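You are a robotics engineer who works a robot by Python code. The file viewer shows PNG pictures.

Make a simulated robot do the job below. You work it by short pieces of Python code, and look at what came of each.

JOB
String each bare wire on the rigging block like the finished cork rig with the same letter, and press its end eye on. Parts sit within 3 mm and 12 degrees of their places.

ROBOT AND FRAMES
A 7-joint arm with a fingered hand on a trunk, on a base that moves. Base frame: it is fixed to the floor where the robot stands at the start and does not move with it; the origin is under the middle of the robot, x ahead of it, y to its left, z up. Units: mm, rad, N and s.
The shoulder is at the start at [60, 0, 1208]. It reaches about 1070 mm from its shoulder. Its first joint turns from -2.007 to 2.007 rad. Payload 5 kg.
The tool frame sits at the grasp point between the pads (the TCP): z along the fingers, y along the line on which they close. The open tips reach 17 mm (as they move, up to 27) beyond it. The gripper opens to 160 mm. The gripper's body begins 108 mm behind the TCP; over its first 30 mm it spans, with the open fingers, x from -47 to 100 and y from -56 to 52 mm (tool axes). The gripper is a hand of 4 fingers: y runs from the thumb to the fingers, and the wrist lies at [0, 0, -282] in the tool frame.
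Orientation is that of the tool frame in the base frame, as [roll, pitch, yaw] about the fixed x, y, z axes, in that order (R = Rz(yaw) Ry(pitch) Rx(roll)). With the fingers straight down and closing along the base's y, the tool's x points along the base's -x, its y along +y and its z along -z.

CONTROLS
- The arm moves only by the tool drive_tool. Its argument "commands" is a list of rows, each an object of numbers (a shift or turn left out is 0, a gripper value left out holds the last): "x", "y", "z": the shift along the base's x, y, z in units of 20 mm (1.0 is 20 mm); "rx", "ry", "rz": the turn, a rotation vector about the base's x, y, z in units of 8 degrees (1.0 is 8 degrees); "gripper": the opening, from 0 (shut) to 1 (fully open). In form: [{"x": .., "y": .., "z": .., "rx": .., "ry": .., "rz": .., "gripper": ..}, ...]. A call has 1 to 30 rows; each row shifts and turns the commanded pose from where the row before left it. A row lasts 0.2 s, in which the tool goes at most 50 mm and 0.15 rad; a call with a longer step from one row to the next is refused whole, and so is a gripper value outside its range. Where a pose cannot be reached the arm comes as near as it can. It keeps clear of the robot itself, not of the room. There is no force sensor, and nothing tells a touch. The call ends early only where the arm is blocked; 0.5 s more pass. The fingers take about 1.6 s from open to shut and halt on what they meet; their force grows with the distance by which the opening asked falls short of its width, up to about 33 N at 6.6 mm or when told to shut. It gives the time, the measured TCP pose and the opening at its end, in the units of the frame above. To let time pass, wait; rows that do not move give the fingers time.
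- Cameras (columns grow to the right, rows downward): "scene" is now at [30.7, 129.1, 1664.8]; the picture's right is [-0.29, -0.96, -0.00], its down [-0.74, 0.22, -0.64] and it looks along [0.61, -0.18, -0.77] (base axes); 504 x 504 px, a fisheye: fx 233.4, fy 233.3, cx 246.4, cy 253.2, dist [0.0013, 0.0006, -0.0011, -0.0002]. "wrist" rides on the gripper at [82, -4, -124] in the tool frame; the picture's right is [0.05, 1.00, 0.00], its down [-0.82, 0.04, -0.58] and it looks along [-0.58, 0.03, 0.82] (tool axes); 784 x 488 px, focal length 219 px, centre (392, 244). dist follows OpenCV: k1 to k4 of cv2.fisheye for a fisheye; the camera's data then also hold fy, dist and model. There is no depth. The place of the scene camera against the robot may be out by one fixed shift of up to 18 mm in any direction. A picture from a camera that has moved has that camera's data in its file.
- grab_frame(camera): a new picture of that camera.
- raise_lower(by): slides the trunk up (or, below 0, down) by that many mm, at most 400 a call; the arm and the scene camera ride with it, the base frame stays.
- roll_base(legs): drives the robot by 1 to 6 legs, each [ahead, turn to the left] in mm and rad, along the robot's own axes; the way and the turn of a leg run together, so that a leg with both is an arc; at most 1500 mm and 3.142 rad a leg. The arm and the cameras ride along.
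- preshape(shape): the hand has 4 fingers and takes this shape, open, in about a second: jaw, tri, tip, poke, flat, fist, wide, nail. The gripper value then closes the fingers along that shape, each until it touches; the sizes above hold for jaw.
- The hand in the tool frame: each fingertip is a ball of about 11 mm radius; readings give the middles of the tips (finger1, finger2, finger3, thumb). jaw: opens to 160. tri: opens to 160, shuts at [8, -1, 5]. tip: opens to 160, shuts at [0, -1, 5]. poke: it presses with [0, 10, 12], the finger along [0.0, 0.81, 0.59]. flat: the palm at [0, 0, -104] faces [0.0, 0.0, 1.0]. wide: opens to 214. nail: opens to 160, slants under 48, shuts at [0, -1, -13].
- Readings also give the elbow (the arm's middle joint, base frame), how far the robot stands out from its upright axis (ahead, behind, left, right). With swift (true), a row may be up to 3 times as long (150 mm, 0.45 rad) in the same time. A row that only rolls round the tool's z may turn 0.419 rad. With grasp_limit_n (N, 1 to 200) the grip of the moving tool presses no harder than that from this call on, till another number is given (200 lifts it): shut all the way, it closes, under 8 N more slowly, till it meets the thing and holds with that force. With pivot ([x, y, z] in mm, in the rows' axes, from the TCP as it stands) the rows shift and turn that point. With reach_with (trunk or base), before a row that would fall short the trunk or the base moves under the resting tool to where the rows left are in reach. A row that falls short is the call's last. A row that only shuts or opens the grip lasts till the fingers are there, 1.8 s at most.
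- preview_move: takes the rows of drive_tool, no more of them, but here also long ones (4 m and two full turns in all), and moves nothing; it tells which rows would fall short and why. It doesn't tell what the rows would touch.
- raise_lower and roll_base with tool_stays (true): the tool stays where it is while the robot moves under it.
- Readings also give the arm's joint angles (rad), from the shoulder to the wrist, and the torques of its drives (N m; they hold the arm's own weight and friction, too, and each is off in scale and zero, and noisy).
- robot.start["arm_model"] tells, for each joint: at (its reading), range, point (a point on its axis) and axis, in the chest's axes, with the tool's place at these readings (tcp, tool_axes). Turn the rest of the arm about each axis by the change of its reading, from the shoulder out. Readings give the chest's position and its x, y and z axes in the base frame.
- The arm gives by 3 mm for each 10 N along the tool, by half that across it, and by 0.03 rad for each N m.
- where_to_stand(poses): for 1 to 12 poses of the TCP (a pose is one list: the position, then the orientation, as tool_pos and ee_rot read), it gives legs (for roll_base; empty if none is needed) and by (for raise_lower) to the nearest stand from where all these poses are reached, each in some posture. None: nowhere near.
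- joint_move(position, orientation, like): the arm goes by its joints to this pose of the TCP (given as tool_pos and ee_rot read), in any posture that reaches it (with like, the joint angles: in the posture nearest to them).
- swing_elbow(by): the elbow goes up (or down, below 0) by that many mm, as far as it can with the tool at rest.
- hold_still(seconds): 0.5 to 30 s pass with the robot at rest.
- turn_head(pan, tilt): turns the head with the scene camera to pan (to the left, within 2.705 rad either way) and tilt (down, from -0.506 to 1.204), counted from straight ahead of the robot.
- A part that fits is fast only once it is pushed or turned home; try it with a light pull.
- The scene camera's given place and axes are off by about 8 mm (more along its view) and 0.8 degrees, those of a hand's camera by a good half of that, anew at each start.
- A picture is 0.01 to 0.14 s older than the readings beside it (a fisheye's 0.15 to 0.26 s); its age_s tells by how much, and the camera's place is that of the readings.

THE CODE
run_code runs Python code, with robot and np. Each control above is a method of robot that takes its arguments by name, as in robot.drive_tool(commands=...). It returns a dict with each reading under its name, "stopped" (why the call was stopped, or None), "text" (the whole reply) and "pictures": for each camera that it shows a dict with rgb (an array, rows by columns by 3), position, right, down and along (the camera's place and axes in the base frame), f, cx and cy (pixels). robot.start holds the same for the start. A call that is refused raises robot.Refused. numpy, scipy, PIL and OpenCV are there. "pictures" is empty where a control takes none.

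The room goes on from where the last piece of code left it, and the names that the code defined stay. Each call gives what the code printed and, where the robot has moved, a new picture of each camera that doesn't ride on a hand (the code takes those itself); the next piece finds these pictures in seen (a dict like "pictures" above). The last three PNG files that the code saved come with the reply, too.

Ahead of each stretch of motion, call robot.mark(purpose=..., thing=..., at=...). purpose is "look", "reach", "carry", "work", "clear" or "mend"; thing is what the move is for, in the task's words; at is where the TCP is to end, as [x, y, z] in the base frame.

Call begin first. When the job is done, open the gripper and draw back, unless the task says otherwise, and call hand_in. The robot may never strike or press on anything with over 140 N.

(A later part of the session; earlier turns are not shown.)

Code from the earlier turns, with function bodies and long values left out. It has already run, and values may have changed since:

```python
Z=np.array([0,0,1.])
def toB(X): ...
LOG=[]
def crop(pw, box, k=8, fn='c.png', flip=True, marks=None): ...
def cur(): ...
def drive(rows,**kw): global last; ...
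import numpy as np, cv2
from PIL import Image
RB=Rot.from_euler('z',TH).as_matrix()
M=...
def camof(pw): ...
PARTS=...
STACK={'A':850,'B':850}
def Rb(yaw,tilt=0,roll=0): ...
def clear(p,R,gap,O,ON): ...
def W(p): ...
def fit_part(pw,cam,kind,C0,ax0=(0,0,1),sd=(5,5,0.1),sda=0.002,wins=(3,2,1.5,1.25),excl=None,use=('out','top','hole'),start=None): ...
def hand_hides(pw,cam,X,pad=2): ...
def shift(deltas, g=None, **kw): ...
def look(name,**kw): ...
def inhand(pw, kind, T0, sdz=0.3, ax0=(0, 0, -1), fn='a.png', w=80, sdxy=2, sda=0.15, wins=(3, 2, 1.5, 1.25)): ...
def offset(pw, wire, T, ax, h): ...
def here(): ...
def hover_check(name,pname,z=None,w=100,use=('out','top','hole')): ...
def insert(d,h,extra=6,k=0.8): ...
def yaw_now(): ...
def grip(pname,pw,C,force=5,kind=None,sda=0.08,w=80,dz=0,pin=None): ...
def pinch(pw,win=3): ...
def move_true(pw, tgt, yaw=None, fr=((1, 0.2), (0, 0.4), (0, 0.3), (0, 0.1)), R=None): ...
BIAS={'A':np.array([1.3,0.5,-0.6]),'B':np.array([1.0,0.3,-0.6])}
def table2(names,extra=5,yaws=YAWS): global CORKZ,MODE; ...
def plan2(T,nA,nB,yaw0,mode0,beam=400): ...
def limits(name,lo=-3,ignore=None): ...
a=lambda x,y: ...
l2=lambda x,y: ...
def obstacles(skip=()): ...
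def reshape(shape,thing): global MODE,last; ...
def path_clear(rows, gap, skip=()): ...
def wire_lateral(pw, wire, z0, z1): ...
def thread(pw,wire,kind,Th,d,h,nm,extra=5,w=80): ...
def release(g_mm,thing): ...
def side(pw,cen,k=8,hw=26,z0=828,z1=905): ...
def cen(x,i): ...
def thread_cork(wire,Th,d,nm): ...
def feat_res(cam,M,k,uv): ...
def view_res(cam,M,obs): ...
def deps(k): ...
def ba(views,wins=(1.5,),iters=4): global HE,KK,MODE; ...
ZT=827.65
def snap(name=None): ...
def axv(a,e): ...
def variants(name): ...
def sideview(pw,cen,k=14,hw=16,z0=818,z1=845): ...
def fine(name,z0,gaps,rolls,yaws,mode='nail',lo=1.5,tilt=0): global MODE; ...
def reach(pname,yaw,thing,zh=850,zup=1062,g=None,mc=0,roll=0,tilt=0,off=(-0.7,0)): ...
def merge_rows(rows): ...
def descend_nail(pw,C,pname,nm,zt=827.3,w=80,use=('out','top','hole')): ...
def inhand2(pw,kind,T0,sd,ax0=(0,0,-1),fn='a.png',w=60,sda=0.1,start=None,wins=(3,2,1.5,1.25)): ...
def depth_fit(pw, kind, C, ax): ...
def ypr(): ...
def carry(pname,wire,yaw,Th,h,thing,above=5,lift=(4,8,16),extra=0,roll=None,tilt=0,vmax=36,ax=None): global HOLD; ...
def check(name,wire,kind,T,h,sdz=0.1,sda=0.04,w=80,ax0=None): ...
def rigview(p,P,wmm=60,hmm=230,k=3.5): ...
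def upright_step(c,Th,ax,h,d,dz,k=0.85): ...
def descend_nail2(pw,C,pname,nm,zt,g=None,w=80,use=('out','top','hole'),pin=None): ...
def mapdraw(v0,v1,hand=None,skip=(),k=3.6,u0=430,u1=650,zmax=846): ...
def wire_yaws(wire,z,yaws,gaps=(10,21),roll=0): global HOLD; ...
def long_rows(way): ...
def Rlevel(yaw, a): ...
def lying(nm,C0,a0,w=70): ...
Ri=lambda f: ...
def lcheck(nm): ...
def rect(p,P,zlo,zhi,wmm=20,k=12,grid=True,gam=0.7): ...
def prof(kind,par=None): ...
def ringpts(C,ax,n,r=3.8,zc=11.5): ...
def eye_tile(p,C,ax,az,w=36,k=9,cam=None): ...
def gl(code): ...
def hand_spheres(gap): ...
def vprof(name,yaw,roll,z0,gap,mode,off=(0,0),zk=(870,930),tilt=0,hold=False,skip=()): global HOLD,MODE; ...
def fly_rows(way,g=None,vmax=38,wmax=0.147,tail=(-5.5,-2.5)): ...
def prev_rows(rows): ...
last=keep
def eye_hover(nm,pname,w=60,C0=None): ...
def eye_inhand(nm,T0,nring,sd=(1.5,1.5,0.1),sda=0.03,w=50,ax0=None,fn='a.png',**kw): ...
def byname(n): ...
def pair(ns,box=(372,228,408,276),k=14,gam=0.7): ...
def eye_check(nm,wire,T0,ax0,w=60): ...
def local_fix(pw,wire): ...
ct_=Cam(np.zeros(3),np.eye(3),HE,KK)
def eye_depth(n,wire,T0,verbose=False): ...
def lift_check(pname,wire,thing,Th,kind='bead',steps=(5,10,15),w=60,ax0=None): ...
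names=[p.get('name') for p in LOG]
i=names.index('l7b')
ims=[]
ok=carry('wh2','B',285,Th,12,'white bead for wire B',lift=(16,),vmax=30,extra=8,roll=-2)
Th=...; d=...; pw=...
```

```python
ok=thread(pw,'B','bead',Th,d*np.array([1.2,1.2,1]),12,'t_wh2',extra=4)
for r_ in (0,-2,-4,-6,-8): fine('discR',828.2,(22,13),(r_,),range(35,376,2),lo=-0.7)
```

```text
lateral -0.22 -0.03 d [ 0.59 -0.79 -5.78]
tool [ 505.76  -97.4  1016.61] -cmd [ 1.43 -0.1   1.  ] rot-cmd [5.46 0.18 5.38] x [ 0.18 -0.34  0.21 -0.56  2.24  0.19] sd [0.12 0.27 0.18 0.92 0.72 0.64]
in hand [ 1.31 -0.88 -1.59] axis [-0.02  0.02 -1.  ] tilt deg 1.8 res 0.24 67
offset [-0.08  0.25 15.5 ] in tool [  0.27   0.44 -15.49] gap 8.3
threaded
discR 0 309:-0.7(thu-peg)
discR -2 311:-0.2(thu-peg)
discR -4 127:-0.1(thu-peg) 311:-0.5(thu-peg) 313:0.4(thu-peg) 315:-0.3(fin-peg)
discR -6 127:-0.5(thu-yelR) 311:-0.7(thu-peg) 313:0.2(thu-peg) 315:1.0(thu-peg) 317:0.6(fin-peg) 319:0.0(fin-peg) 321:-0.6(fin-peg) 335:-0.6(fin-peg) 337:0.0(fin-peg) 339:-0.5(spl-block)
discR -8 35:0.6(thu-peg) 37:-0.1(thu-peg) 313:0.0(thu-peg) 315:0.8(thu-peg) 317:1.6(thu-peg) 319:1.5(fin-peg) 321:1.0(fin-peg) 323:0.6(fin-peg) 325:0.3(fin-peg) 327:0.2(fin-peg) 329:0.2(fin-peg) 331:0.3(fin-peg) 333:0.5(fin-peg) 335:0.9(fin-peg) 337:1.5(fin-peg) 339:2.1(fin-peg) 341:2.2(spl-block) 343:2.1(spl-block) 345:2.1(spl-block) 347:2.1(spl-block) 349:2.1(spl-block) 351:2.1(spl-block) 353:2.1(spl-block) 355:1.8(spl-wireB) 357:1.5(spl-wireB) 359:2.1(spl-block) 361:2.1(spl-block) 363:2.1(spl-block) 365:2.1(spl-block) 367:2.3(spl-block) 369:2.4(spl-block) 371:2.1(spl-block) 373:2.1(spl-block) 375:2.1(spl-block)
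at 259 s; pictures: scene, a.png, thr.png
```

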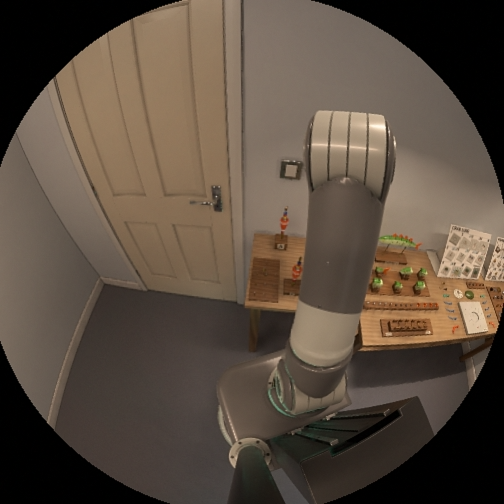

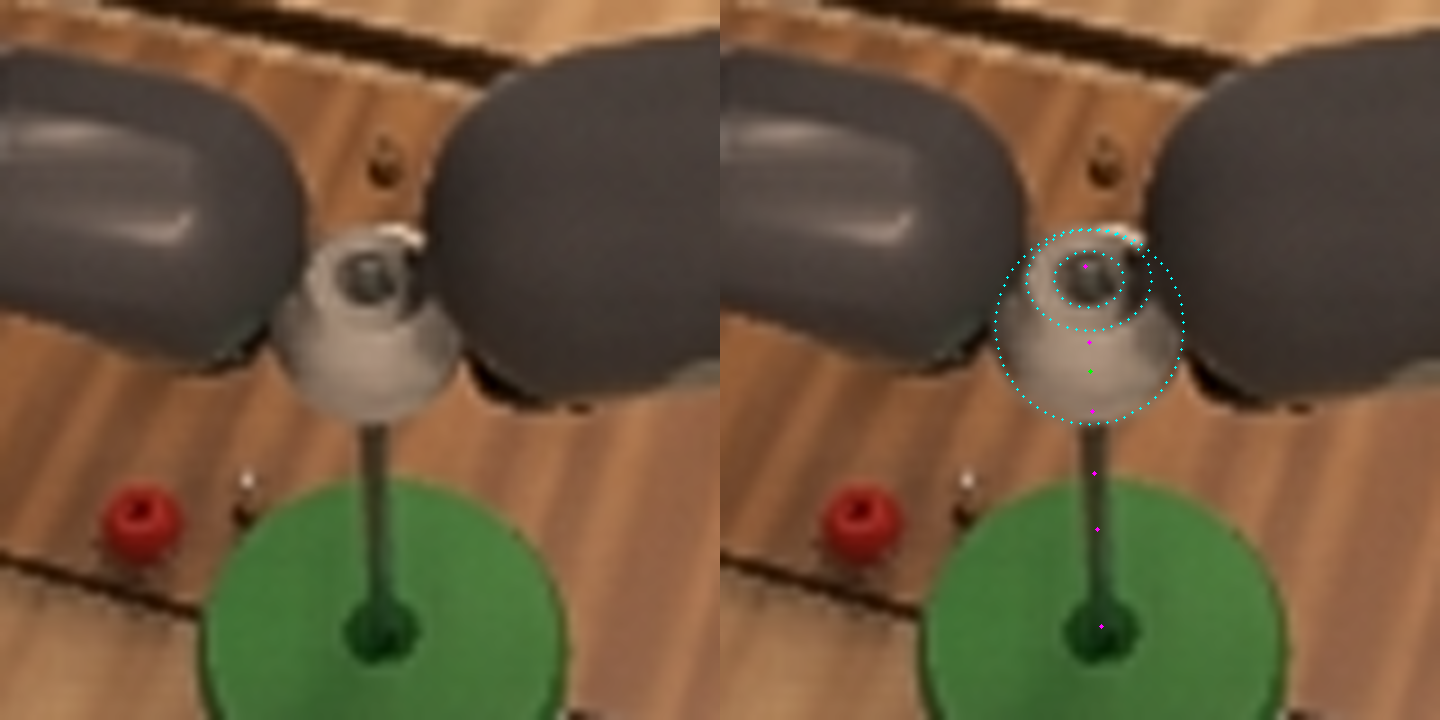

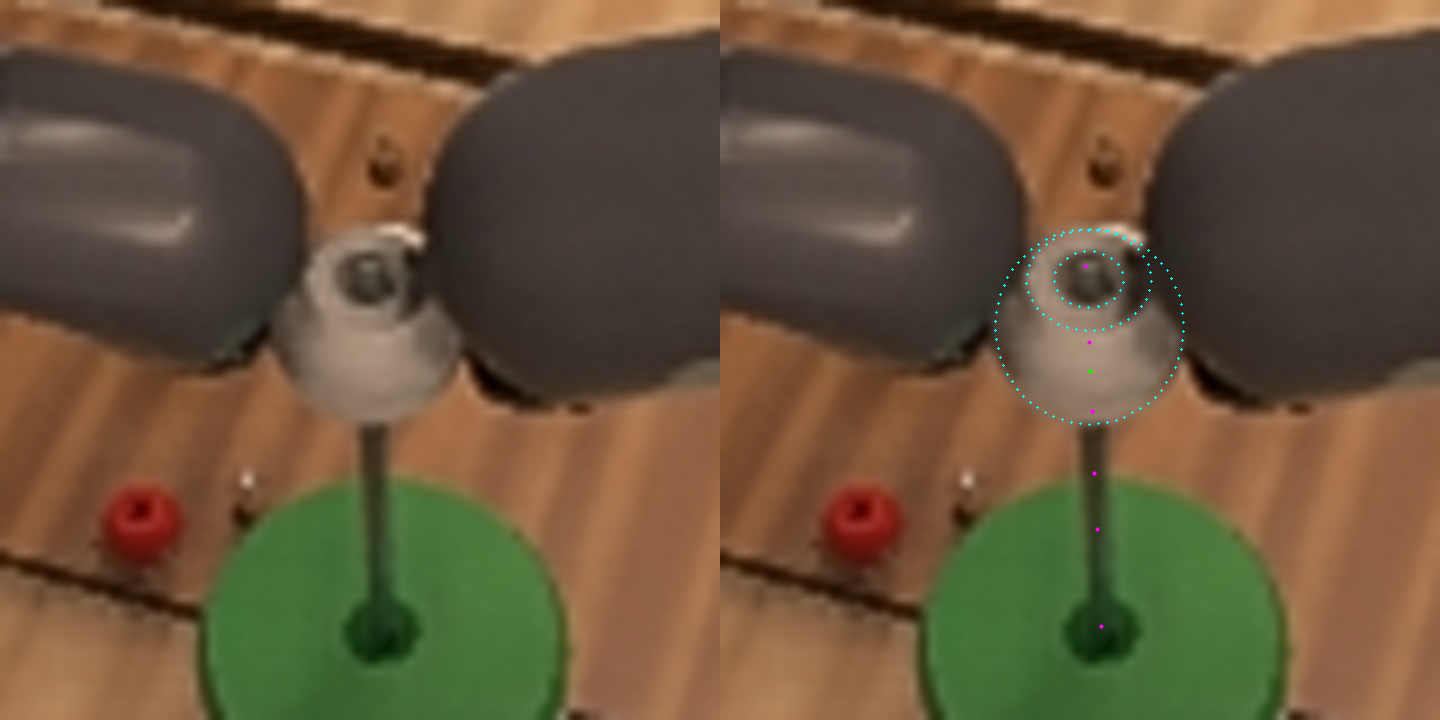

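```python
STACK['B']+=12
O,ON=obstacles(('discR',)); Pd=PARTS['discR'][1]
def disc_pose(y,tilt,roll):
    R=Rb(y,tilt,roll)
    # lowest of nail corners and pads comes to the tray
    pts=[(sx*2.5,yy,zz) for sx in(-1,1) for yy,zz in((13.5,0.7),(-14.5,0.0))]
    low=min([(R@np.array(q))[2] for q in pts]+[(R@np.array([0,20,-11.7]))[2]-11,(R@np.array([0,-23,-14.2]))[2]-13])
    ctr=R@np.array([0,-0.8,-3.0])
    return np.array([Pd[0]-ctr[0],Pd[1]-ctr[1],ZT-low]),R
for tilt in (0,-8,-14,-20,-26):
    for roll in (-2,-3.5,-5):
        out=[]
        for y in range(330,380,4):
            p_,R_=disc_pose(y,tilt,roll); cl=min([clear(p_,R_,g,O,ON) for g in (22,13)],key=lambda a:a[0])
            if cl[0]>-0.5: out.append('%d:%.1f(%s-%s)'%(y,cl[0],cl[1][:3],cl[2][:5]))
        S_,N_=hand_spheres(22); Cc=p_+S_[:,:3]@R_.T; lowi=min((Cc[:,2]-S_[:,3])[[n=='splay' for n in N_]])
        print(tilt,roll,'z',p_[2].round(1),'idle low',lowi.round(1),' '.join(out))
print(M['trR'],M['table'])
```

```text
0 -2 z 828.2 idle low 831.8 
0 -3.5 z 828.5 idle low 835.3 
0 -5 z 828.9 idle low 838.8 338:-0.5(fin-peg)
-8 -2 z 828.5 idle low 827.9 
-8 -3.5 z 828.9 idle low 831.3 
-8 -5 z 829.2 idle low 834.8 346:0.1(spl-block) 350:0.1(spl-block) 354:0.1(spl-block) 358:-0.2(spl-wireB) 362:0.1(spl-block) 366:0.0(spl-block)
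-14 -2 z 828.7 idle low 824.7 
-14 -3.5 z 829.1 idle low 828.1 350:-0.4(spl-block) 354:-0.4(spl-block) 358:-0.4(spl-block) 362:-0.4(spl-block) 366:-0.4(spl-block)
-14 -5 z 829.5 idle low 831.5 350:0.6(fin-peg) 354:2.5(fin-peg) 358:0.7(spl-wireB) 362:1.0(spl-wireB) 366:0.8(spl-block)
-20 -2 z 829.0 idle low 821.5 
-20 -3.5 z 829.3 idle low 824.8 354:0.0(fin-peg) 358:0.9(spl-wireB) 362:0.4(spl-wireB) 366:0.6(spl-block)
-20 -5 z 829.7 idle low 828.1 354:0.6(fin-peg) 358:1.9(spl-wireB) 362:1.0(spl-wireB) 366:1.7(spl-block)
-26 -2 z 829.2 idle low 818.2 358:0.3(fin-peg) 362:0.1(spl-wireB)
-26 -3.5 z 829.5 idle low 821.3 358:0.4(fin-peg) 362:0.7(spl-wireB) 366:0.9(spl-block)
-26 -5 z 829.9 idle low 824.5 358:0.7(fin-peg) 362:1.4(spl-wireB) 366:2.3(spl-block)
[ 538.54 -212.43   -4.64  109.64   61.23  827.66] [655.67  15.61  -5.21 249.79 301.3  819.95]
at 259 s; pictures: none, as the robot has not moved
```

```python
for tilt in (-4,-7,-10,-13):
    for roll in (-2,-3,-4):
        out=[]
        for y in range(304,334,2):
            p_,R_=disc_pose(y,tilt,roll); cl=min([clear(p_,R_,g,O,ON) for g in (22,13)],key=lambda a:a[0])
            if cl[0]>0: out.append('%d:%.1f(%s-%s)'%(y,cl[0],cl[1][:3],cl[2][:5]))
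        S_,N_=hand_spheres(22); Cc=p_+S_[:,:3]@R_.T; lowi=min((Cc[:,2]-S_[:,3])[[n=='splay' for n in N_]])
        print(tilt,roll,'z',p_[2].round(1),'idle low',lowi.round(1),' '.join(out))
p_,R_=disc_pose(316,-8,-3)
Image.fromarray(mapdraw(-310,-110,(p_,R_,22),k=4.2)).save('a.png')
# the disc and its pegs in the closest pictures
for n in ('h_redR2','h_blue1','d_blue1','h_brassR2','d_brassR2','r_blue1','r_yelL2'):
    p=byname(n); cc=camof(p); uv=cc.pr(Pd[None])[0]
    if not hand_hides(p,cc,cc.ray(uv[None]),3)[0] and 15<uv[0]<769 and 15<uv[1]<473:
        C_,ax_,e,k_=fit_part(p,cc,'disc',Pd,excl=lambda q,N:hand_hides(p,cc,cc.ray(q),0.5),use=('top','hole')); print(n,C_,round(e,2),k_,np.linalg.norm(Pd-cc.o).round())
```

```text
-4 -2 z 828.3 idle low 829.9 312:0.7(fin-peg)
-4 -3 z 828.6 idle low 832.2 312:0.6(thu-peg) 314:0.4(fin-peg)
-4 -4 z 828.8 idle low 834.5 312:0.5(thu-peg) 314:1.2(fin-peg) 316:0.4(fin-peg)
-7 -2 z 828.5 idle low 828.4 310:0.4(thu-peg) 312:1.2(thu-peg) 314:0.5(fin-peg)
-7 -3 z 828.7 idle low 830.7 310:0.3(thu-peg) 312:1.1(thu-peg) 314:1.2(fin-peg) 316:0.3(fin-peg)
-7 -4 z 829.0 idle low 833.0 310:0.2(thu-peg) 312:1.0(thu-peg) 314:1.8(thu-peg) 316:1.1(fin-peg) 318:0.3(fin-peg)
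-10 -2 z 828.6 idle low 826.8 308:0.1(thu-peg) 310:0.9(thu-peg) 312:1.7(thu-peg) 314:1.2(fin-peg) 316:0.2(fin-peg)
-10 -3 z 828.8 idle low 829.1 310:0.8(thu-peg) 312:1.6(thu-peg) 314:2.0(fin-peg) 316:1.0(fin-peg) 318:0.1(fin-peg)
-10 -4 z 829.1 idle low 831.4 310:0.6(thu-peg) 312:1.4(thu-peg) 314:2.2(thu-peg) 316:1.8(fin-peg) 318:0.9(fin-peg) 320:0.0(fin-peg)
-13 -2 z 828.7 idle low 825.2 308:0.6(thu-peg) 310:1.4(thu-peg) 312:2.1(thu-peg) 314:2.0(fin-peg) 316:0.9(fin-peg)
-13 -3 z 829.0 idle low 827.5 308:0.4(thu-peg) 310:1.2(thu-peg) 312:2.0(thu-peg) 314:2.7(fin-peg) 316:1.7(fin-peg) 318:0.7(fin-peg)
-13 -4 z 829.2 idle low 829.8 308:0.3(thu-peg) 310:1.1(thu-peg) 312:1.9(thu-peg) 314:2.7(thu-peg) 316:2.5(fin-peg) 318:1.6(fin-peg) 320:0.6(fin-peg)
h_blue1 [ 531.86 -245.86  830.19] 0.32 120 139.0
d_blue1 [ 531.92 -245.92  830.24] 0.3 135 120.0
h_brassR2 [ 532.19 -246.31  830.12] 0.24 85 173.0
d_brassR2 [ 532.02 -246.16  830.16] 0.35 102 153.0
r_blue1 [ 530.03 -245.5   830.09] 0.29 25 455.0
r_yelL2 [ 530.52 -246.74  830.09] 0.27 17 449.0
at 259 s; pictures: a.png
```

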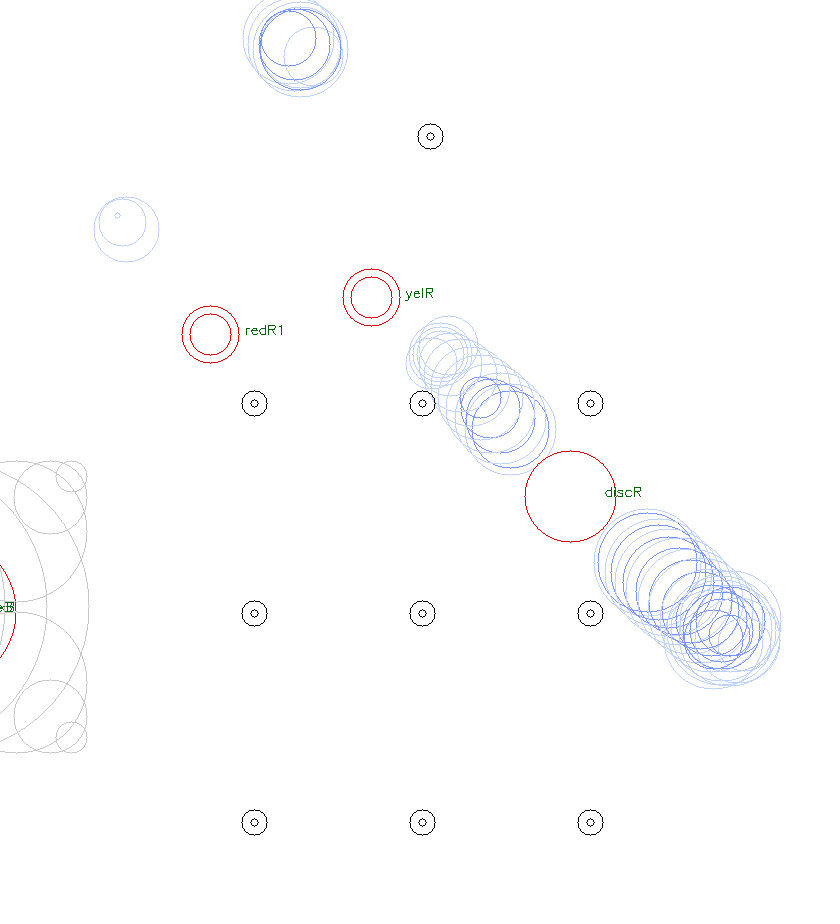

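```python
release(27,'white bead for wire B')
pw,c=look('r_wh2'); crop(pw,(300,190,480,370),k=4,fn='b.png')
ok=reach('discR',313.7,'disc for wire B',zh=851,zup=1060,g=23/160,roll=-3.3,tilt=-9,off=(-1.2,0.6))
if ok: pw,c,C=hover_check('h_discR','discR',w=120,use=('top','hole'))
```

```text
gap 25.8
tool [ 505.98  -97.44 1016.83] -cmd [ 1.64 -0.15  1.22] rot-cmd [ 4.69  0.55 -3.48] x [ 0.49 -0.12  0.21  0.3   1.91 -0.72] sd [0.11 0.26 0.17 0.9  0.67 0.61]
12 (np.float64(13.578668962015808), 'thumb', 'peg', array([ 531., -245.,  851.])) every row is in reach
tcpB [ 530.69 -245.3   851.  ] rot [3.082, -0.154, 1.922] gap 22.1 q [0.712, 0.92, -0.353, 1.641, 0.267, 0.965, -1.955] t 262.9
tool [ 531.18 -244.11  851.96] -cmd [0.49 1.19 0.96] rot-cmd [-2.94 -2.39 -0.69] x [ 0.17 -0.09  0.16  0.72 -0.9   0.94] sd [0.07 0.07 0.07 1.16 0.77 0.49]
part [ 531.99 -246.08  830.08] moved [ 0.1  -0.18  0.03] res 0.26 76 in tool [-5.33 -2.06 21.22] pinch (array([ 0.42, -0.75]), np.float64(21.774667164796668))
at 263 s; pictures: scene, b.png, a.png
```

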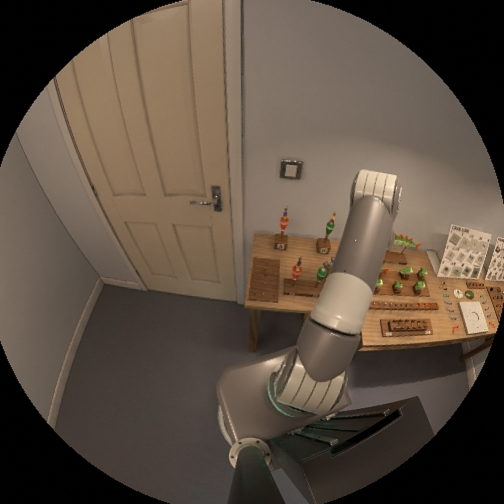

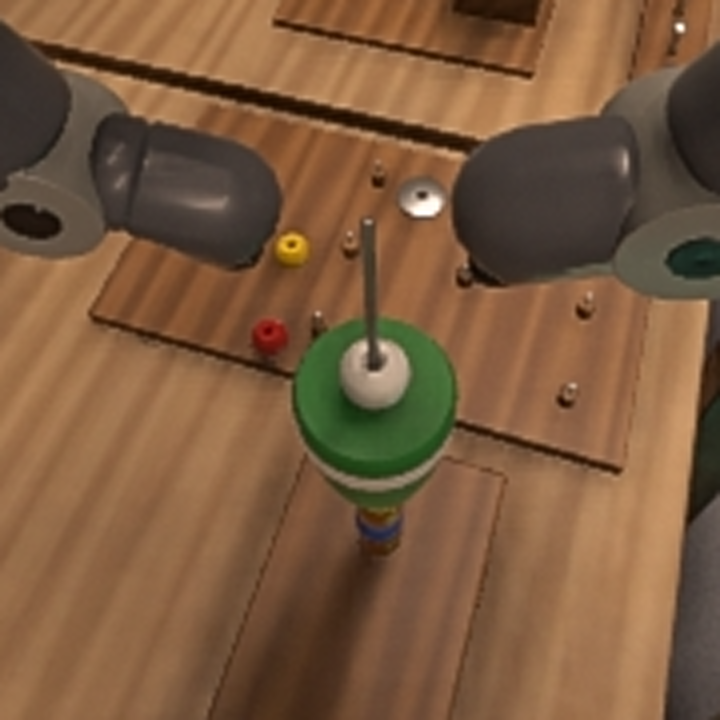

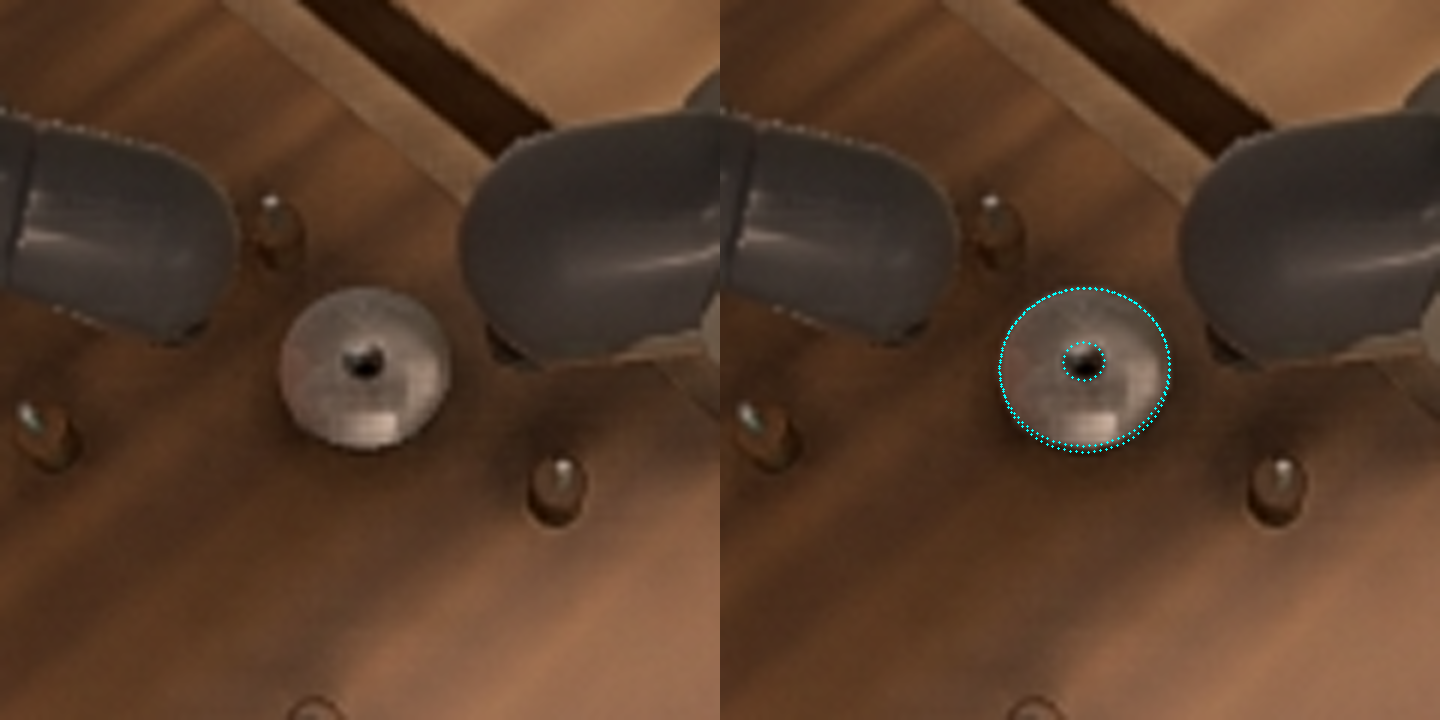

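```python
TD=np.array([0.1,-0.8,-1.6])
tgt=np.r_[(C-c.tR@TD)[:2],836]; d=tgt-c.tp; print(d)
shift([(d[0],d[1],d[2]*0.3),(0,0,d[2]*0.45),(0,0,d[2]*0.25)])
pw,c,C2=hover_check('d_discR0','discR',w=100,use=('top','hole'))
tgt=np.r_[(C2-c.tR@TD)[:2],828.3]; d=tgt-c.tp; print(d)
if np.hypot(*d[:2])<2:
    shift([(d[0]*.8,d[1]*.8,d[2]*0.2),(0,0,d[2]*0.5),(0,0,d[2]*0.3)])
    pw,c,C2=hover_check('d_discR','discR',w=100,use=('top','hole')); print(last['fingertips'],last['finger_gap'],toB(last['tool_pos'])-here())
```

```text
[  1.36  -1.25 -15.96]
tool [ 532.63 -245.81  836.49] -cmd [0.58 0.73 1.45] rot-cmd [-2.5  -1.62 -0.45] x [-0.35  0.63  0.5   0.75 -0.86  0.97] sd [0.06 0.05 0.05 1.16 0.7  0.48]
part [ 532.03 -246.19  830.1 ] moved [ 0.14 -0.29  0.05] res 0.28 84 in tool [-0.85 -1.08  6.29] pinch (array([ 0.2 , -1.74]), np.float64(19.831329201672723))
[-0.06  0.34 -8.19]
tool [ 532.61 -245.71  828.61] -cmd [0.61 0.56 1.76] rot-cmd [-2.22 -1.58 -0.24] x [-0.04  0.32  0.81  0.78 -0.15  0.22] sd [0.05 0.05 0.05 1.09 0.65 0.46]
part [ 532.1  -246.19  830.1 ] moved [ 0.21 -0.3   0.05] res 0.33 91 in tool [ 0.24 -0.61 -1.52] pinch (array([ 0.89, -1.26]), np.float64(19.675007490708673))
[[30.3, 125.4, -14.4], [-0.1, 22.0, -12.2], [-30.8, 125.4, -16.0], [0.1, -23.6, -14.2]] 22.1 [ 0.54 -0.44  1.25]
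at 265 s; pictures: scene, a.png
```

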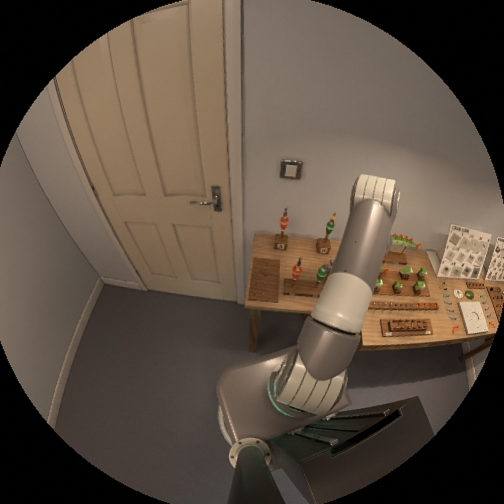

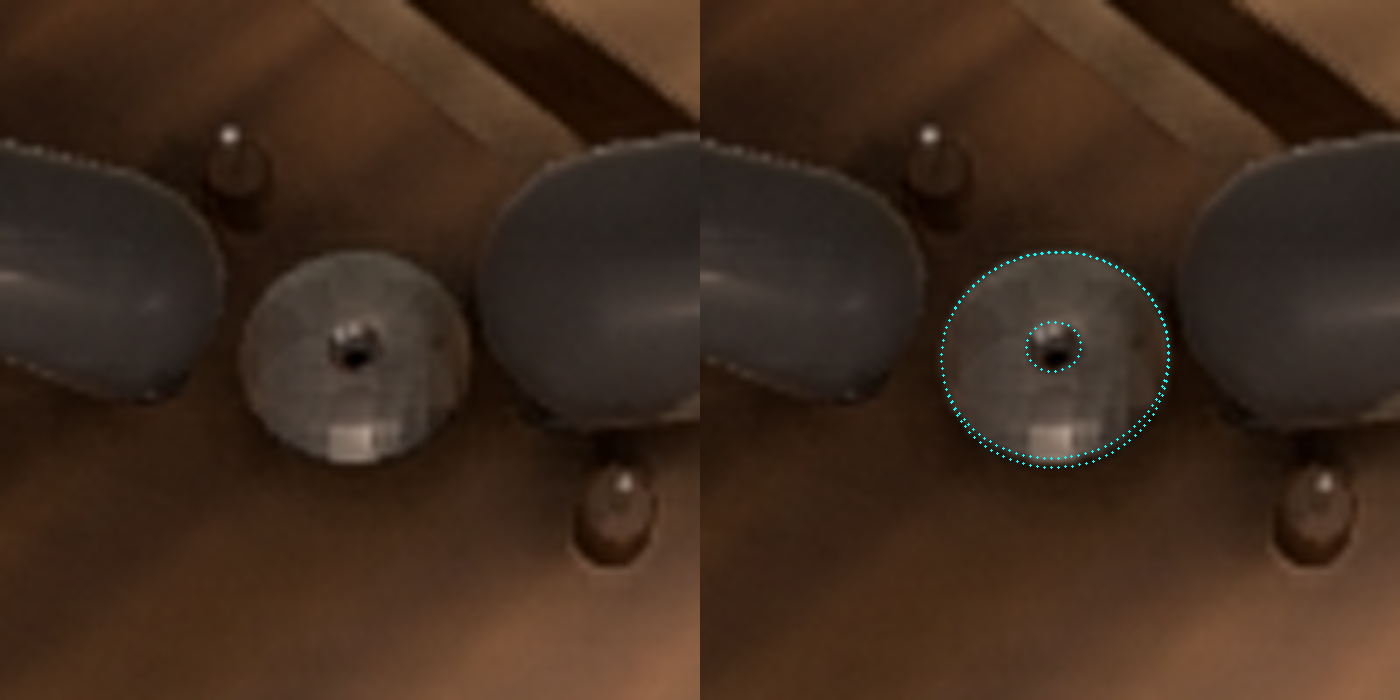

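```python
drive([{'z':-0.7/20},{'gripper':0.0}],grasp_limit_n=5); print(last['finger_gap'],last['fingertips'])
pw,c=look('c_discR',gone={'discR'}); T0=c.tR.T@(C2-c.tp); print(T0)
upT=tuple(c.tR.T@Z)
Th,ax=inhand(pw,'disc',T0,sdz=0.1,sda=0.1,ax0=upT,fn='b.png',w=60)
if last['finger_gap']>9 and np.linalg.norm(Th-T0)<2: pw,c,Th2,ax2=lift_check('discR','B','disc for wire B',Th,kind='disc',steps=(5,8,8,8),ax0=upT)
```

```text
13.2 [[31.1, 116.1, -7.8], [0.4, 16.5, -10.3], [-29.8, 115.8, -8.2], [0.2, -19.8, -13.7]]
tool [ 533.02 -246.07  828.72] -cmd [1.01 0.2  2.57] rot-cmd [-2.63 -2.09 -0.77] x [ 0.16  0.18  1.09  1.06 -0.57  0.52] sd [0.05 0.05 0.05 1.12 0.69 0.46]
[ 0.75 -0.67 -1.33]
in hand [ 0.53 -0.55 -1.32] axis [ 0.17  0.07 -0.98] tilt deg 1.3 res 0.25 110
12.7 [[29.2, 100.4, 1.7], [0.4, 16.5, -10.3], [-29.7, 101.7, 2.5], [0.2, -19.8, -13.7]]
tool [ 531.4  -247.08  856.91] -cmd [-0.6  -0.81  1.76] rot-cmd [-3.62 -3.29 -0.49] x [-0.8  -0.04  0.83  0.29 -1.22  0.9 ] sd [0.08 0.07 0.07 1.19 0.83 0.51]
in hand [ 0.23 -0.66 -0.98] axis [ 0.13  0.06 -0.99] res 0.27 98
at 267 s; pictures: scene, b.png, a.png
```

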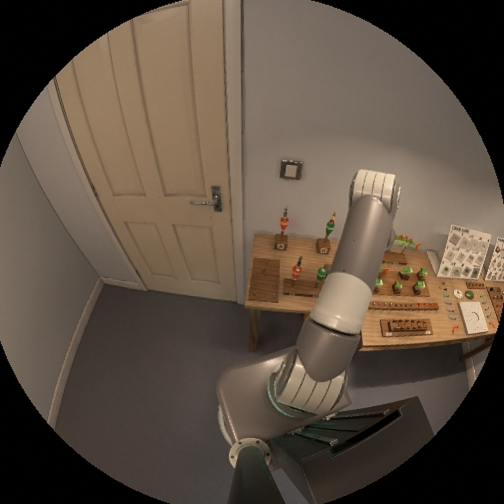

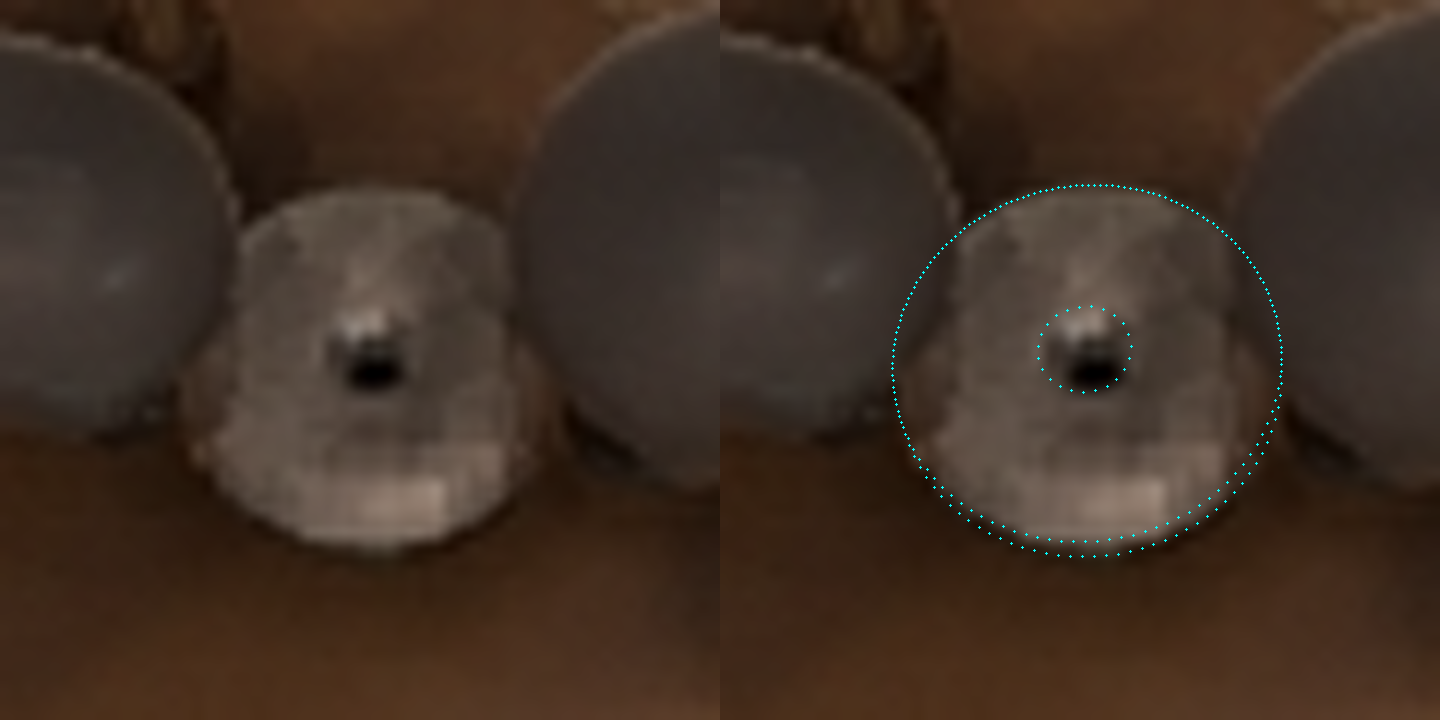

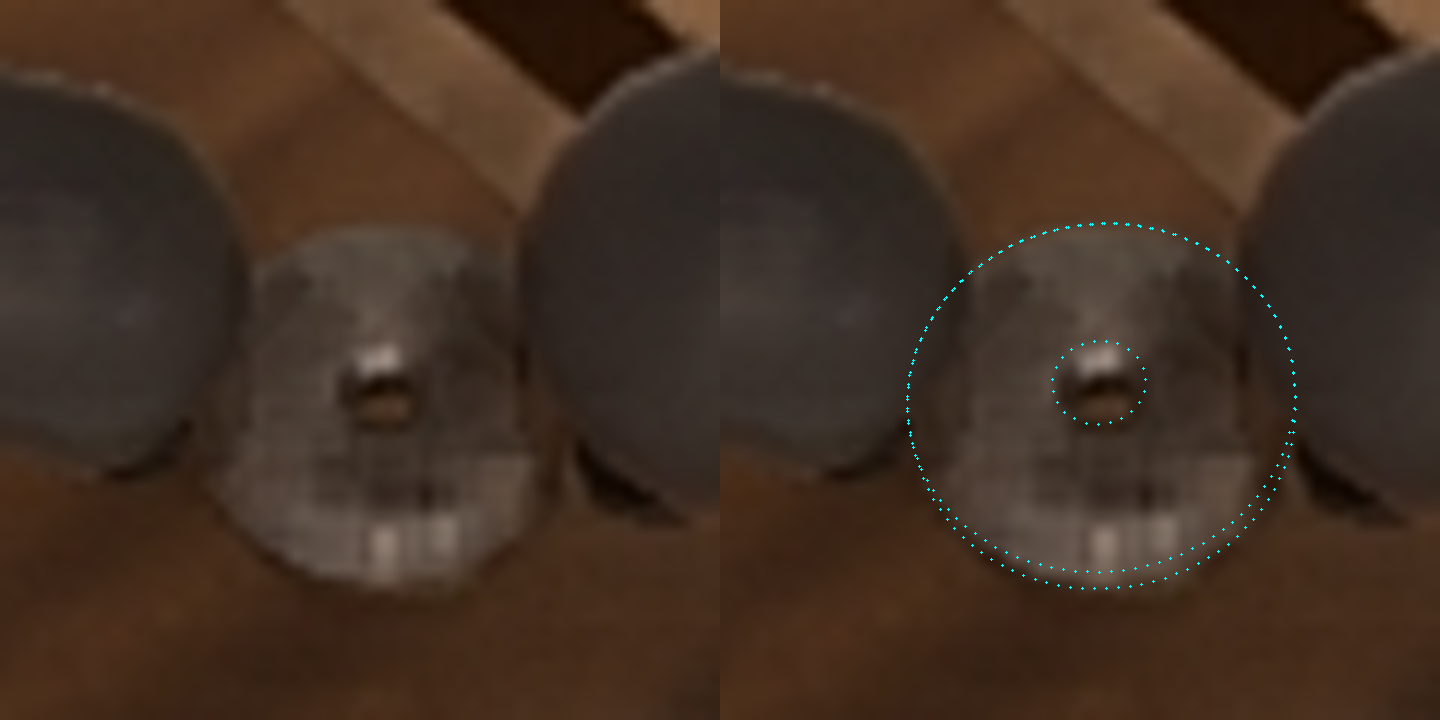

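```python
def bead_pose(P,y,tilt,roll):
    R=Rb(y,tilt,roll)
    pts=[(sx*2.5,yy,zz) for sx in(-1,1) for yy,zz in((8,0.3),(-9,0.0))]
    low=min([(R@np.array(q))[2] for q in pts]+[(R@np.array([0,15,-11.7]))[2]-11,(R@np.array([0,-18,-14.2]))[2]-13])
    z=ZT-low-0.5; ctr=R@np.array([0.1,-0.8,-(P[2]-z)])
    return np.array([P[0]-ctr[0],P[1]-ctr[1],z]),R
def scan_bead(name,skip,tilts=(-12,-6,0,6,12),rolls=(0,-3,-6),lo=1.0,yaws=range(35,380,3)):
    O,ON=obstacles((name,)+skip); P=PARTS[name][1]; res=[]
    for tilt in tilts:
        for roll in rolls:
            for y in yaws:
                p_,R_=bead_pose(P,y,tilt,roll); cl=min([clear(p_,R_,g,O,ON) for g in (16,10)],key=lambda a:a[0])
                if cl[0]>lo:
                    S_,N_=hand_spheres(16); Cc=p_+S_[:,:3]@R_.T; k=np.array([n=='splay' for n in N_]); b=(Cc[:,2]-S_[:,3])[k]; cc=Cc[k]
                    ontray=(abs(cc[:,0]-538.5)<117)&(abs(cc[:,1]+212.4)<68); low=(b-np.where(ontray,ZT,820)).min()
                    res.append((round(float(cl[0]),1),y,tilt,roll,cl[1][:3],cl[2],round(float(low),1)))
    return sorted(res,reverse=True)
r1=scan_bead('redR1',('discR',)); print(len(r1)); print(*r1[:40],sep='\n')
r2=scan_bead('yelR',('discR','redR1'),tilts=(0,),rolls=(0,-3),lo=2); print(*r2[:30],sep='\n')
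```

```text
4
(1.7, 170, 6, -6, 'fin', 'yelR', 15.7)
(1.7, 167, 12, -6, 'fin', 'yelR', 13.8)
(1.5, 167, 6, -6, 'fin', 'peg', 15.7)
(1.5, 164, 12, -6, 'fin', 'peg', 13.8)
(10.4, 179, 0, 0, 'thu', 'peg', 6.9)
(10.4, 176, 0, -3, 'fin', 'peg', 13.4)
(10.1, 179, 0, -3, 'thu', 'peg', 13.4)
(9.2, 176, 0, 0, 'fin', 'peg', 6.9)
(9.1, 182, 0, 0, 'thu', 'peg', 6.9)
(8.7, 182, 0, -3, 'thu', 'peg', 13.4)
(8.7, 173, 0, -3, 'fin', 'peg', 13.4)
(7.8, 185, 0, 0, 'thu', 'peg', 6.9)
(7.4, 173, 0, 0, 'fin', 'peg', 6.9)
(7.3, 185, 0, -3, 'thu', 'peg', 13.4)
(7.3, 170, 0, -3, 'fin', 'peg', 13.4)
(6.4, 188, 0, 0, 'thu', 'peg', 6.9)
(6.0, 167, 0, -3, 'fin', 'peg', 13.4)
(5.9, 353, 0, 0, 'thu', 'peg', 6.9)
(5.9, 188, 0, -3, 'thu', 'peg', 13.4)
(5.8, 356, 0, -3, 'spl', 'block', 13.4)
(5.8, 170, 0, 0, 'fin', 'peg', 6.9)
(5.7, 356, 0, 0, 'spl', 'block', 6.9)
(5.1, 164, 0, -3, 'fin', 'peg', 13.4)
(5.0, 353, 0, -3, 'thu', 'peg', 13.4)
(5.0, 191, 0, 0, 'thu', 'peg', 6.9)
(4.6, 161, 0, -3, 'fin', 'peg', 13.4)
(4.5, 167, 0, 0, 'fin', 'peg', 6.9)
(4.4, 191, 0, -3, 'thu', 'peg', 13.4)
(4.3, 158, 0, -3, 'fin', 'peg', 13.4)
(4.2, 350, 0, 0, 'thu', 'peg', 6.9)
(4.0, 155, 0, -3, 'fin', 'peg', 13.4)
(3.6, 194, 0, 0, 'thu', 'peg', 6.9)
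(3.5, 164, 0, 0, 'fin', 'peg', 6.9)
(3.4, 152, 0, -3, 'fin', 'peg', 13.4)
at 267 s; pictures: none, as the robot has not moved
```

```python
r1=scan_bead('redR1',('discR',),tilts=(-20,-14,-8,0,4,8,12,16,20),rolls=(2,0,-2,-4,-6,-8),lo=0.3,yaws=list(range(150,216,2))+list(range(230,272,2))+list(range(76,100,2))+list(range(320,380,2)))
print(*[r for r in r1 if r[-1]>1.5][:40],sep='\n')
p_,R_=bead_pose(PARTS['redR1'][1],169,8,-5)
p2,R2=bead_pose(PARTS['redR1'][1],248,0,0)
Image.fromarray(np.hstack([mapdraw(-300,-70,(p_,R_,14),skip=('discR',),k=3.1,u0=470,u1=700),mapdraw(-300,-70,(p2,R2,14),skip=('discR',),k=3.1,u0=470,u1=700)])).save('a.png')
```

```text
(2.6, 164, 16, -8, 'fin', 'peg', 15.8)
(2.5, 166, 12, -8, 'fin', 'peg', 18.1)
(2.4, 168, 8, -8, 'fin', 'peg', 20.4)
(2.3, 172, 4, -8, 'fin', 'yelR', 19.1)
(2.3, 170, 8, -8, 'fin', 'yelR', 20.4)
(2.3, 170, 4, -8, 'fin', 'peg', 19.1)
(2.1, 168, 12, -8, 'fin', 'yelR', 18.1)
(2.1, 164, 12, -8, 'fin', 'peg', 18.1)
(2.1, 162, 16, -8, 'fin', 'peg', 15.8)
(2.0, 168, 8, -6, 'fin', 'peg', 16.0)
(2.0, 166, 16, -8, 'fin', 'yelR', 15.8)
(2.0, 166, 12, -6, 'fin', 'peg', 13.8)
(2.0, 166, 8, -8, 'fin', 'peg', 20.4)
(1.9, 170, 4, -6, 'fin', 'peg', 14.6)
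(1.9, 168, 4, -8, 'fin', 'peg', 19.1)
(1.8, 164, 16, -6, 'fin', 'yelR', 11.5)
(1.7, 174, 4, -8, 'fin', 'yelR', 19.1)
(1.7, 160, 16, -8, 'fin', 'peg', 15.8)
(1.6, 172, 8, -8, 'fin', 'yelR', 20.4)
(1.6, 162, 16, -6, 'fin', 'peg', 11.5)
(1.6, 162, 12, -8, 'fin', 'peg', 18.1)
(1.5, 170, 12, -8, 'fin', 'yelR', 18.1)
(1.5, 166, 8, -6, 'fin', 'peg', 16.0)
(1.5, 164, 12, -6, 'fin', 'peg', 13.8)
(1.5, 164, 8, -8, 'fin', 'peg', 20.4)
(1.4, 168, 4, -6, 'fin', 'peg', 14.6)
(1.4, 166, 4, -8, 'fin', 'peg', 19.1)
(1.3, 170, 8, -6, 'fin', 'yelR', 16.0)
(1.3, 168, 16, -8, 'fin', 'yelR', 15.8)
(1.3, 168, 12, -6, 'fin', 'yelR', 13.8)
(1.2, 172, 4, -6, 'fin', 'yelR', 14.6)
(1.2, 170, 4, -4, 'fin', 'yelR', 10.2)
(1.2, 168, 8, -4, 'fin', 'yelR', 11.6)
(1.2, 166, 16, -6, 'fin', 'yelR', 11.5)
(1.2, 160, 12, -8, 'fin', 'peg', 18.1)
(1.2, 158, 16, -8, 'fin', 'peg', 15.8)
(1.1, 200, 20, -8, 'fin', 'yelR', 5.8)
(1.1, 176, 4, -8, 'fin', 'yelR', 19.1)
(1.1, 168, 4, -4, 'fin', 'peg', 10.2)
(1.1, 166, 12, -4, 'fin', 'yelR', 9.5)
at 267 s; pictures: a.png
```

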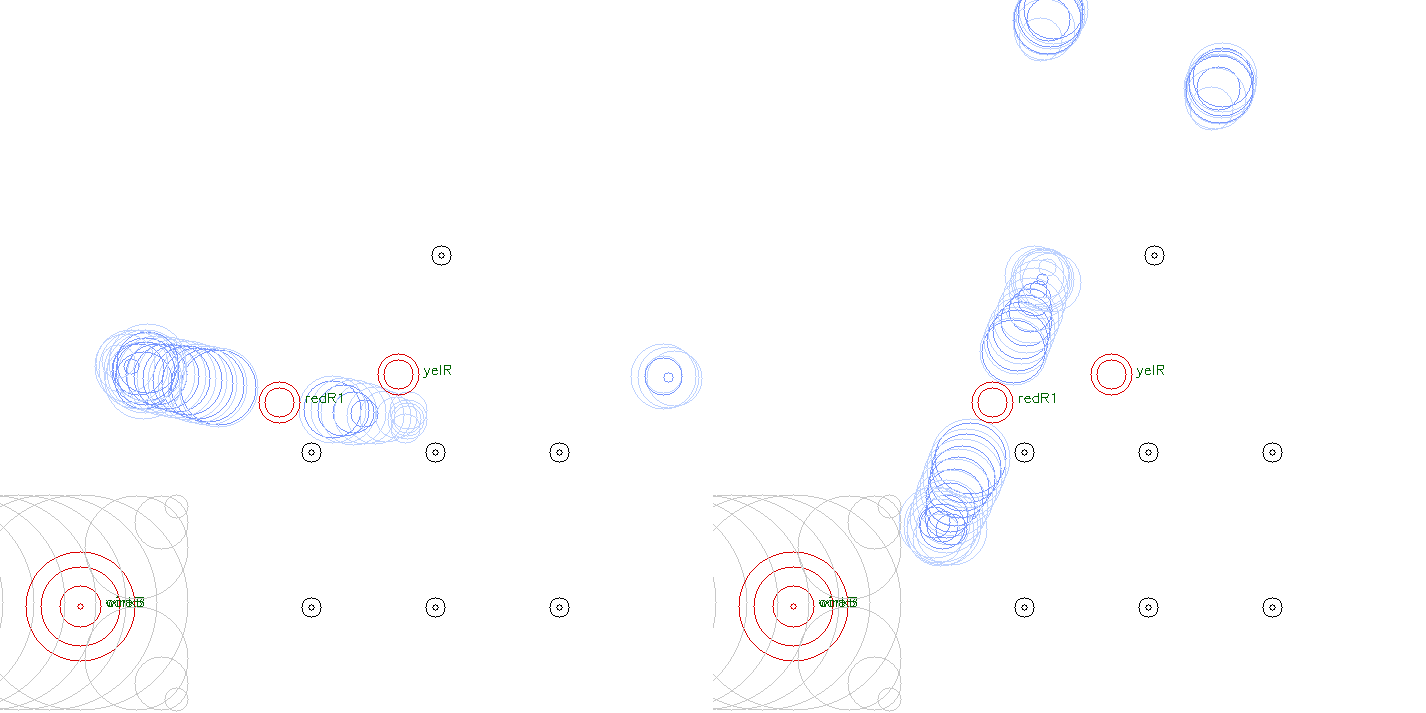

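```python
O,ON=obstacles(('redR1','discR')); P=PARTS['redR1'][1]
def limits3(p,R,gap,O,ON,n=4):
    S,N=hand_spheres(gap); C=p+S[:,:3]@R.T
    dr=np.linalg.norm(C[:,None,:2]-O[None,:,:2],axis=2)-O[None,:,4]; dz=np.maximum(C[:,None,2]-O[None,:,3],O[None,:,2]-C[:,None,2])
    d=np.where((dr<0)&(dz<0),np.maximum(dr,dz),np.hypot(np.clip(dr,0,None),np.clip(dz,0,None)))-S[:,3:4]
    best={}
    for i,j in zip(*np.where(d<14)): 
        k=N[i][:3]+'-'+ON[j]; best[k]=min(best.get(k,99),round(float(d[i,j]),1))
    return sorted(best.items(),key=lambda a:a[1])[:n]
for tilt,roll in ((0,0),(0,2),(-4,1),(4,1)):
    for y in range(242,256,2):
        p_,R_=bead_pose(P,y,tilt,roll); print(tilt,roll,y,limits3(p_,R_,16,O,ON),limits3(p_,R_,10,O,ON,1))
```

```text
0 0 242 [('thu-block', -5.6), ('thu-peg', 4.7), ('thu-wireB', 8.7), ('thu-corkB', 8.7)] [('thu-block', -4.4)]
0 0 244 [('thu-block', -4.5), ('thu-peg', 4.1), ('thu-wireB', 10.5), ('thu-corkB', 10.5)] [('thu-block', -3.2)]
0 0 246 [('thu-block', -3.3), ('thu-peg', 3.5), ('spl-rig', 10.6), ('pal-corkB', 11.5)] [('thu-block', -2.1)]
0 0 248 [('thu-block', -2.0), ('thu-peg', 2.9), ('spl-rig', 8.9), ('pal-corkB', 10.8)] [('thu-block', -1.0)]
0 0 250 [('thu-block', -0.7), ('thu-peg', 2.3), ('spl-rig', 7.9), ('pal-corkB', 10.2)] [('thu-block', 0.2)]
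0 0 252 [('thu-block', 0.7), ('thu-peg', 1.7), ('spl-rig', 7.8), ('pal-corkB', 9.6)] [('thu-peg', 0.6)]
0 0 254 [('thu-peg', 1.2), ('thu-block', 2.1), ('spl-rig', 7.5), ('pal-corkB', 9.2)] [('thu-peg', 0.1)]
0 2 242 [('thu-block', -4.1), ('thu-peg', 4.9), ('thu-wireB', 9.8), ('thu-corkB', 9.8)] [('thu-block', -3.2)]
0 2 244 [('thu-block', -3.2), ('thu-peg', 4.3), ('thu-corkB', 11.1), ('thu-wireB', 11.6)] [('thu-block', -2.2)]
0 2 246 [('thu-block', -2.2), ('thu-peg', 3.7), ('spl-rig', 10.4), ('thu-corkB', 12.6)] [('thu-block', -1.1)]
0 2 248 [('thu-block', -1.0), ('thu-peg', 3.2), ('spl-rig', 8.7)] [('thu-block', -0.0)]
0 2 250 [('thu-block', 0.2), ('thu-peg', 2.6), ('spl-rig', 7.7)] [('thu-block', 1.1)]
0 2 252 [('thu-block', 1.5), ('thu-peg', 2.0), ('spl-rig', 7.6), ('pal-corkB', 13.7)] [('thu-peg', 0.9)]
0 2 254 [('thu-peg', 1.5), ('thu-block', 2.8), ('spl-rig', 7.3), ('pal-corkB', 13.1)] [('thu-peg', 0.4)]
-4 1 242 [('thu-block', -4.0), ('thu-peg', 4.4), ('fin-yelR', 11.6), ('thu-wireB', 11.9)] [('thu-block', -2.8)]
-4 1 244 [('thu-block', -2.9), ('thu-peg', 3.8), ('fin-yelR', 12.4), ('spl-rig', 13.2)] [('thu-block', -1.7)]
-4 1 246 [('thu-block', -1.8), ('thu-peg', 3.2), ('spl-rig', 10.8), ('fin-yelR', 13.2)] [('thu-block', -0.7)]
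-4 1 248 [('thu-block', -0.5), ('thu-peg', 2.6), ('spl-rig', 9.0), ('fin-yelR', 14.0)] [('thu-block', 0.5)]
-4 1 250 [('thu-block', 0.8), ('thu-peg', 2.1), ('spl-rig', 8.0)] [('thu-peg', 0.8)]
-4 1 252 [('thu-peg', 1.5), ('thu-block', 2.1), ('spl-rig', 7.7)] [('thu-peg', 0.3)]
-4 1 254 [('thu-peg', 0.9), ('thu-block', 3.5), ('spl-rig', 7.6)] [('thu-peg', -0.2)]
4 1 242 [('thu-block', -5.6), ('thu-peg', 5.2), ('thu-wireB', 6.7), ('thu-corkB', 6.7)] [('thu-block', -4.6)]
4 1 244 [('thu-block', -4.7), ('thu-peg', 4.7), ('thu-corkB', 8.0), ('thu-wireB', 8.3)] [('thu-block', -3.6)]
4 1 246 [('thu-block', -3.6), ('thu-peg', 4.1), ('thu-corkB', 9.2), ('thu-wireB', 10.1)] [('thu-block', -2.5)]
4 1 248 [('thu-block', -2.5), ('thu-peg', 3.5), ('spl-rig', 8.6), ('thu-corkB', 10.5)] [('thu-block', -1.4)]
4 1 250 [('thu-block', -1.2), ('thu-peg', 3.0), ('spl-rig', 7.7), ('pal-corkB', 10.9)] [('thu-block', -0.3)]
4 1 252 [('thu-block', 0.1), ('thu-peg', 2.4), ('spl-rig', 7.6), ('pal-corkB', 9.8)] [('thu-block', 0.9)]
4 1 254 [('thu-block', 1.5), ('thu-peg', 1.8), ('spl-rig', 7.2), ('pal-corkB', 8.9)] [('thu-peg', 0.7)]
at 267 s; pictures: none, as the robot has not moved
```

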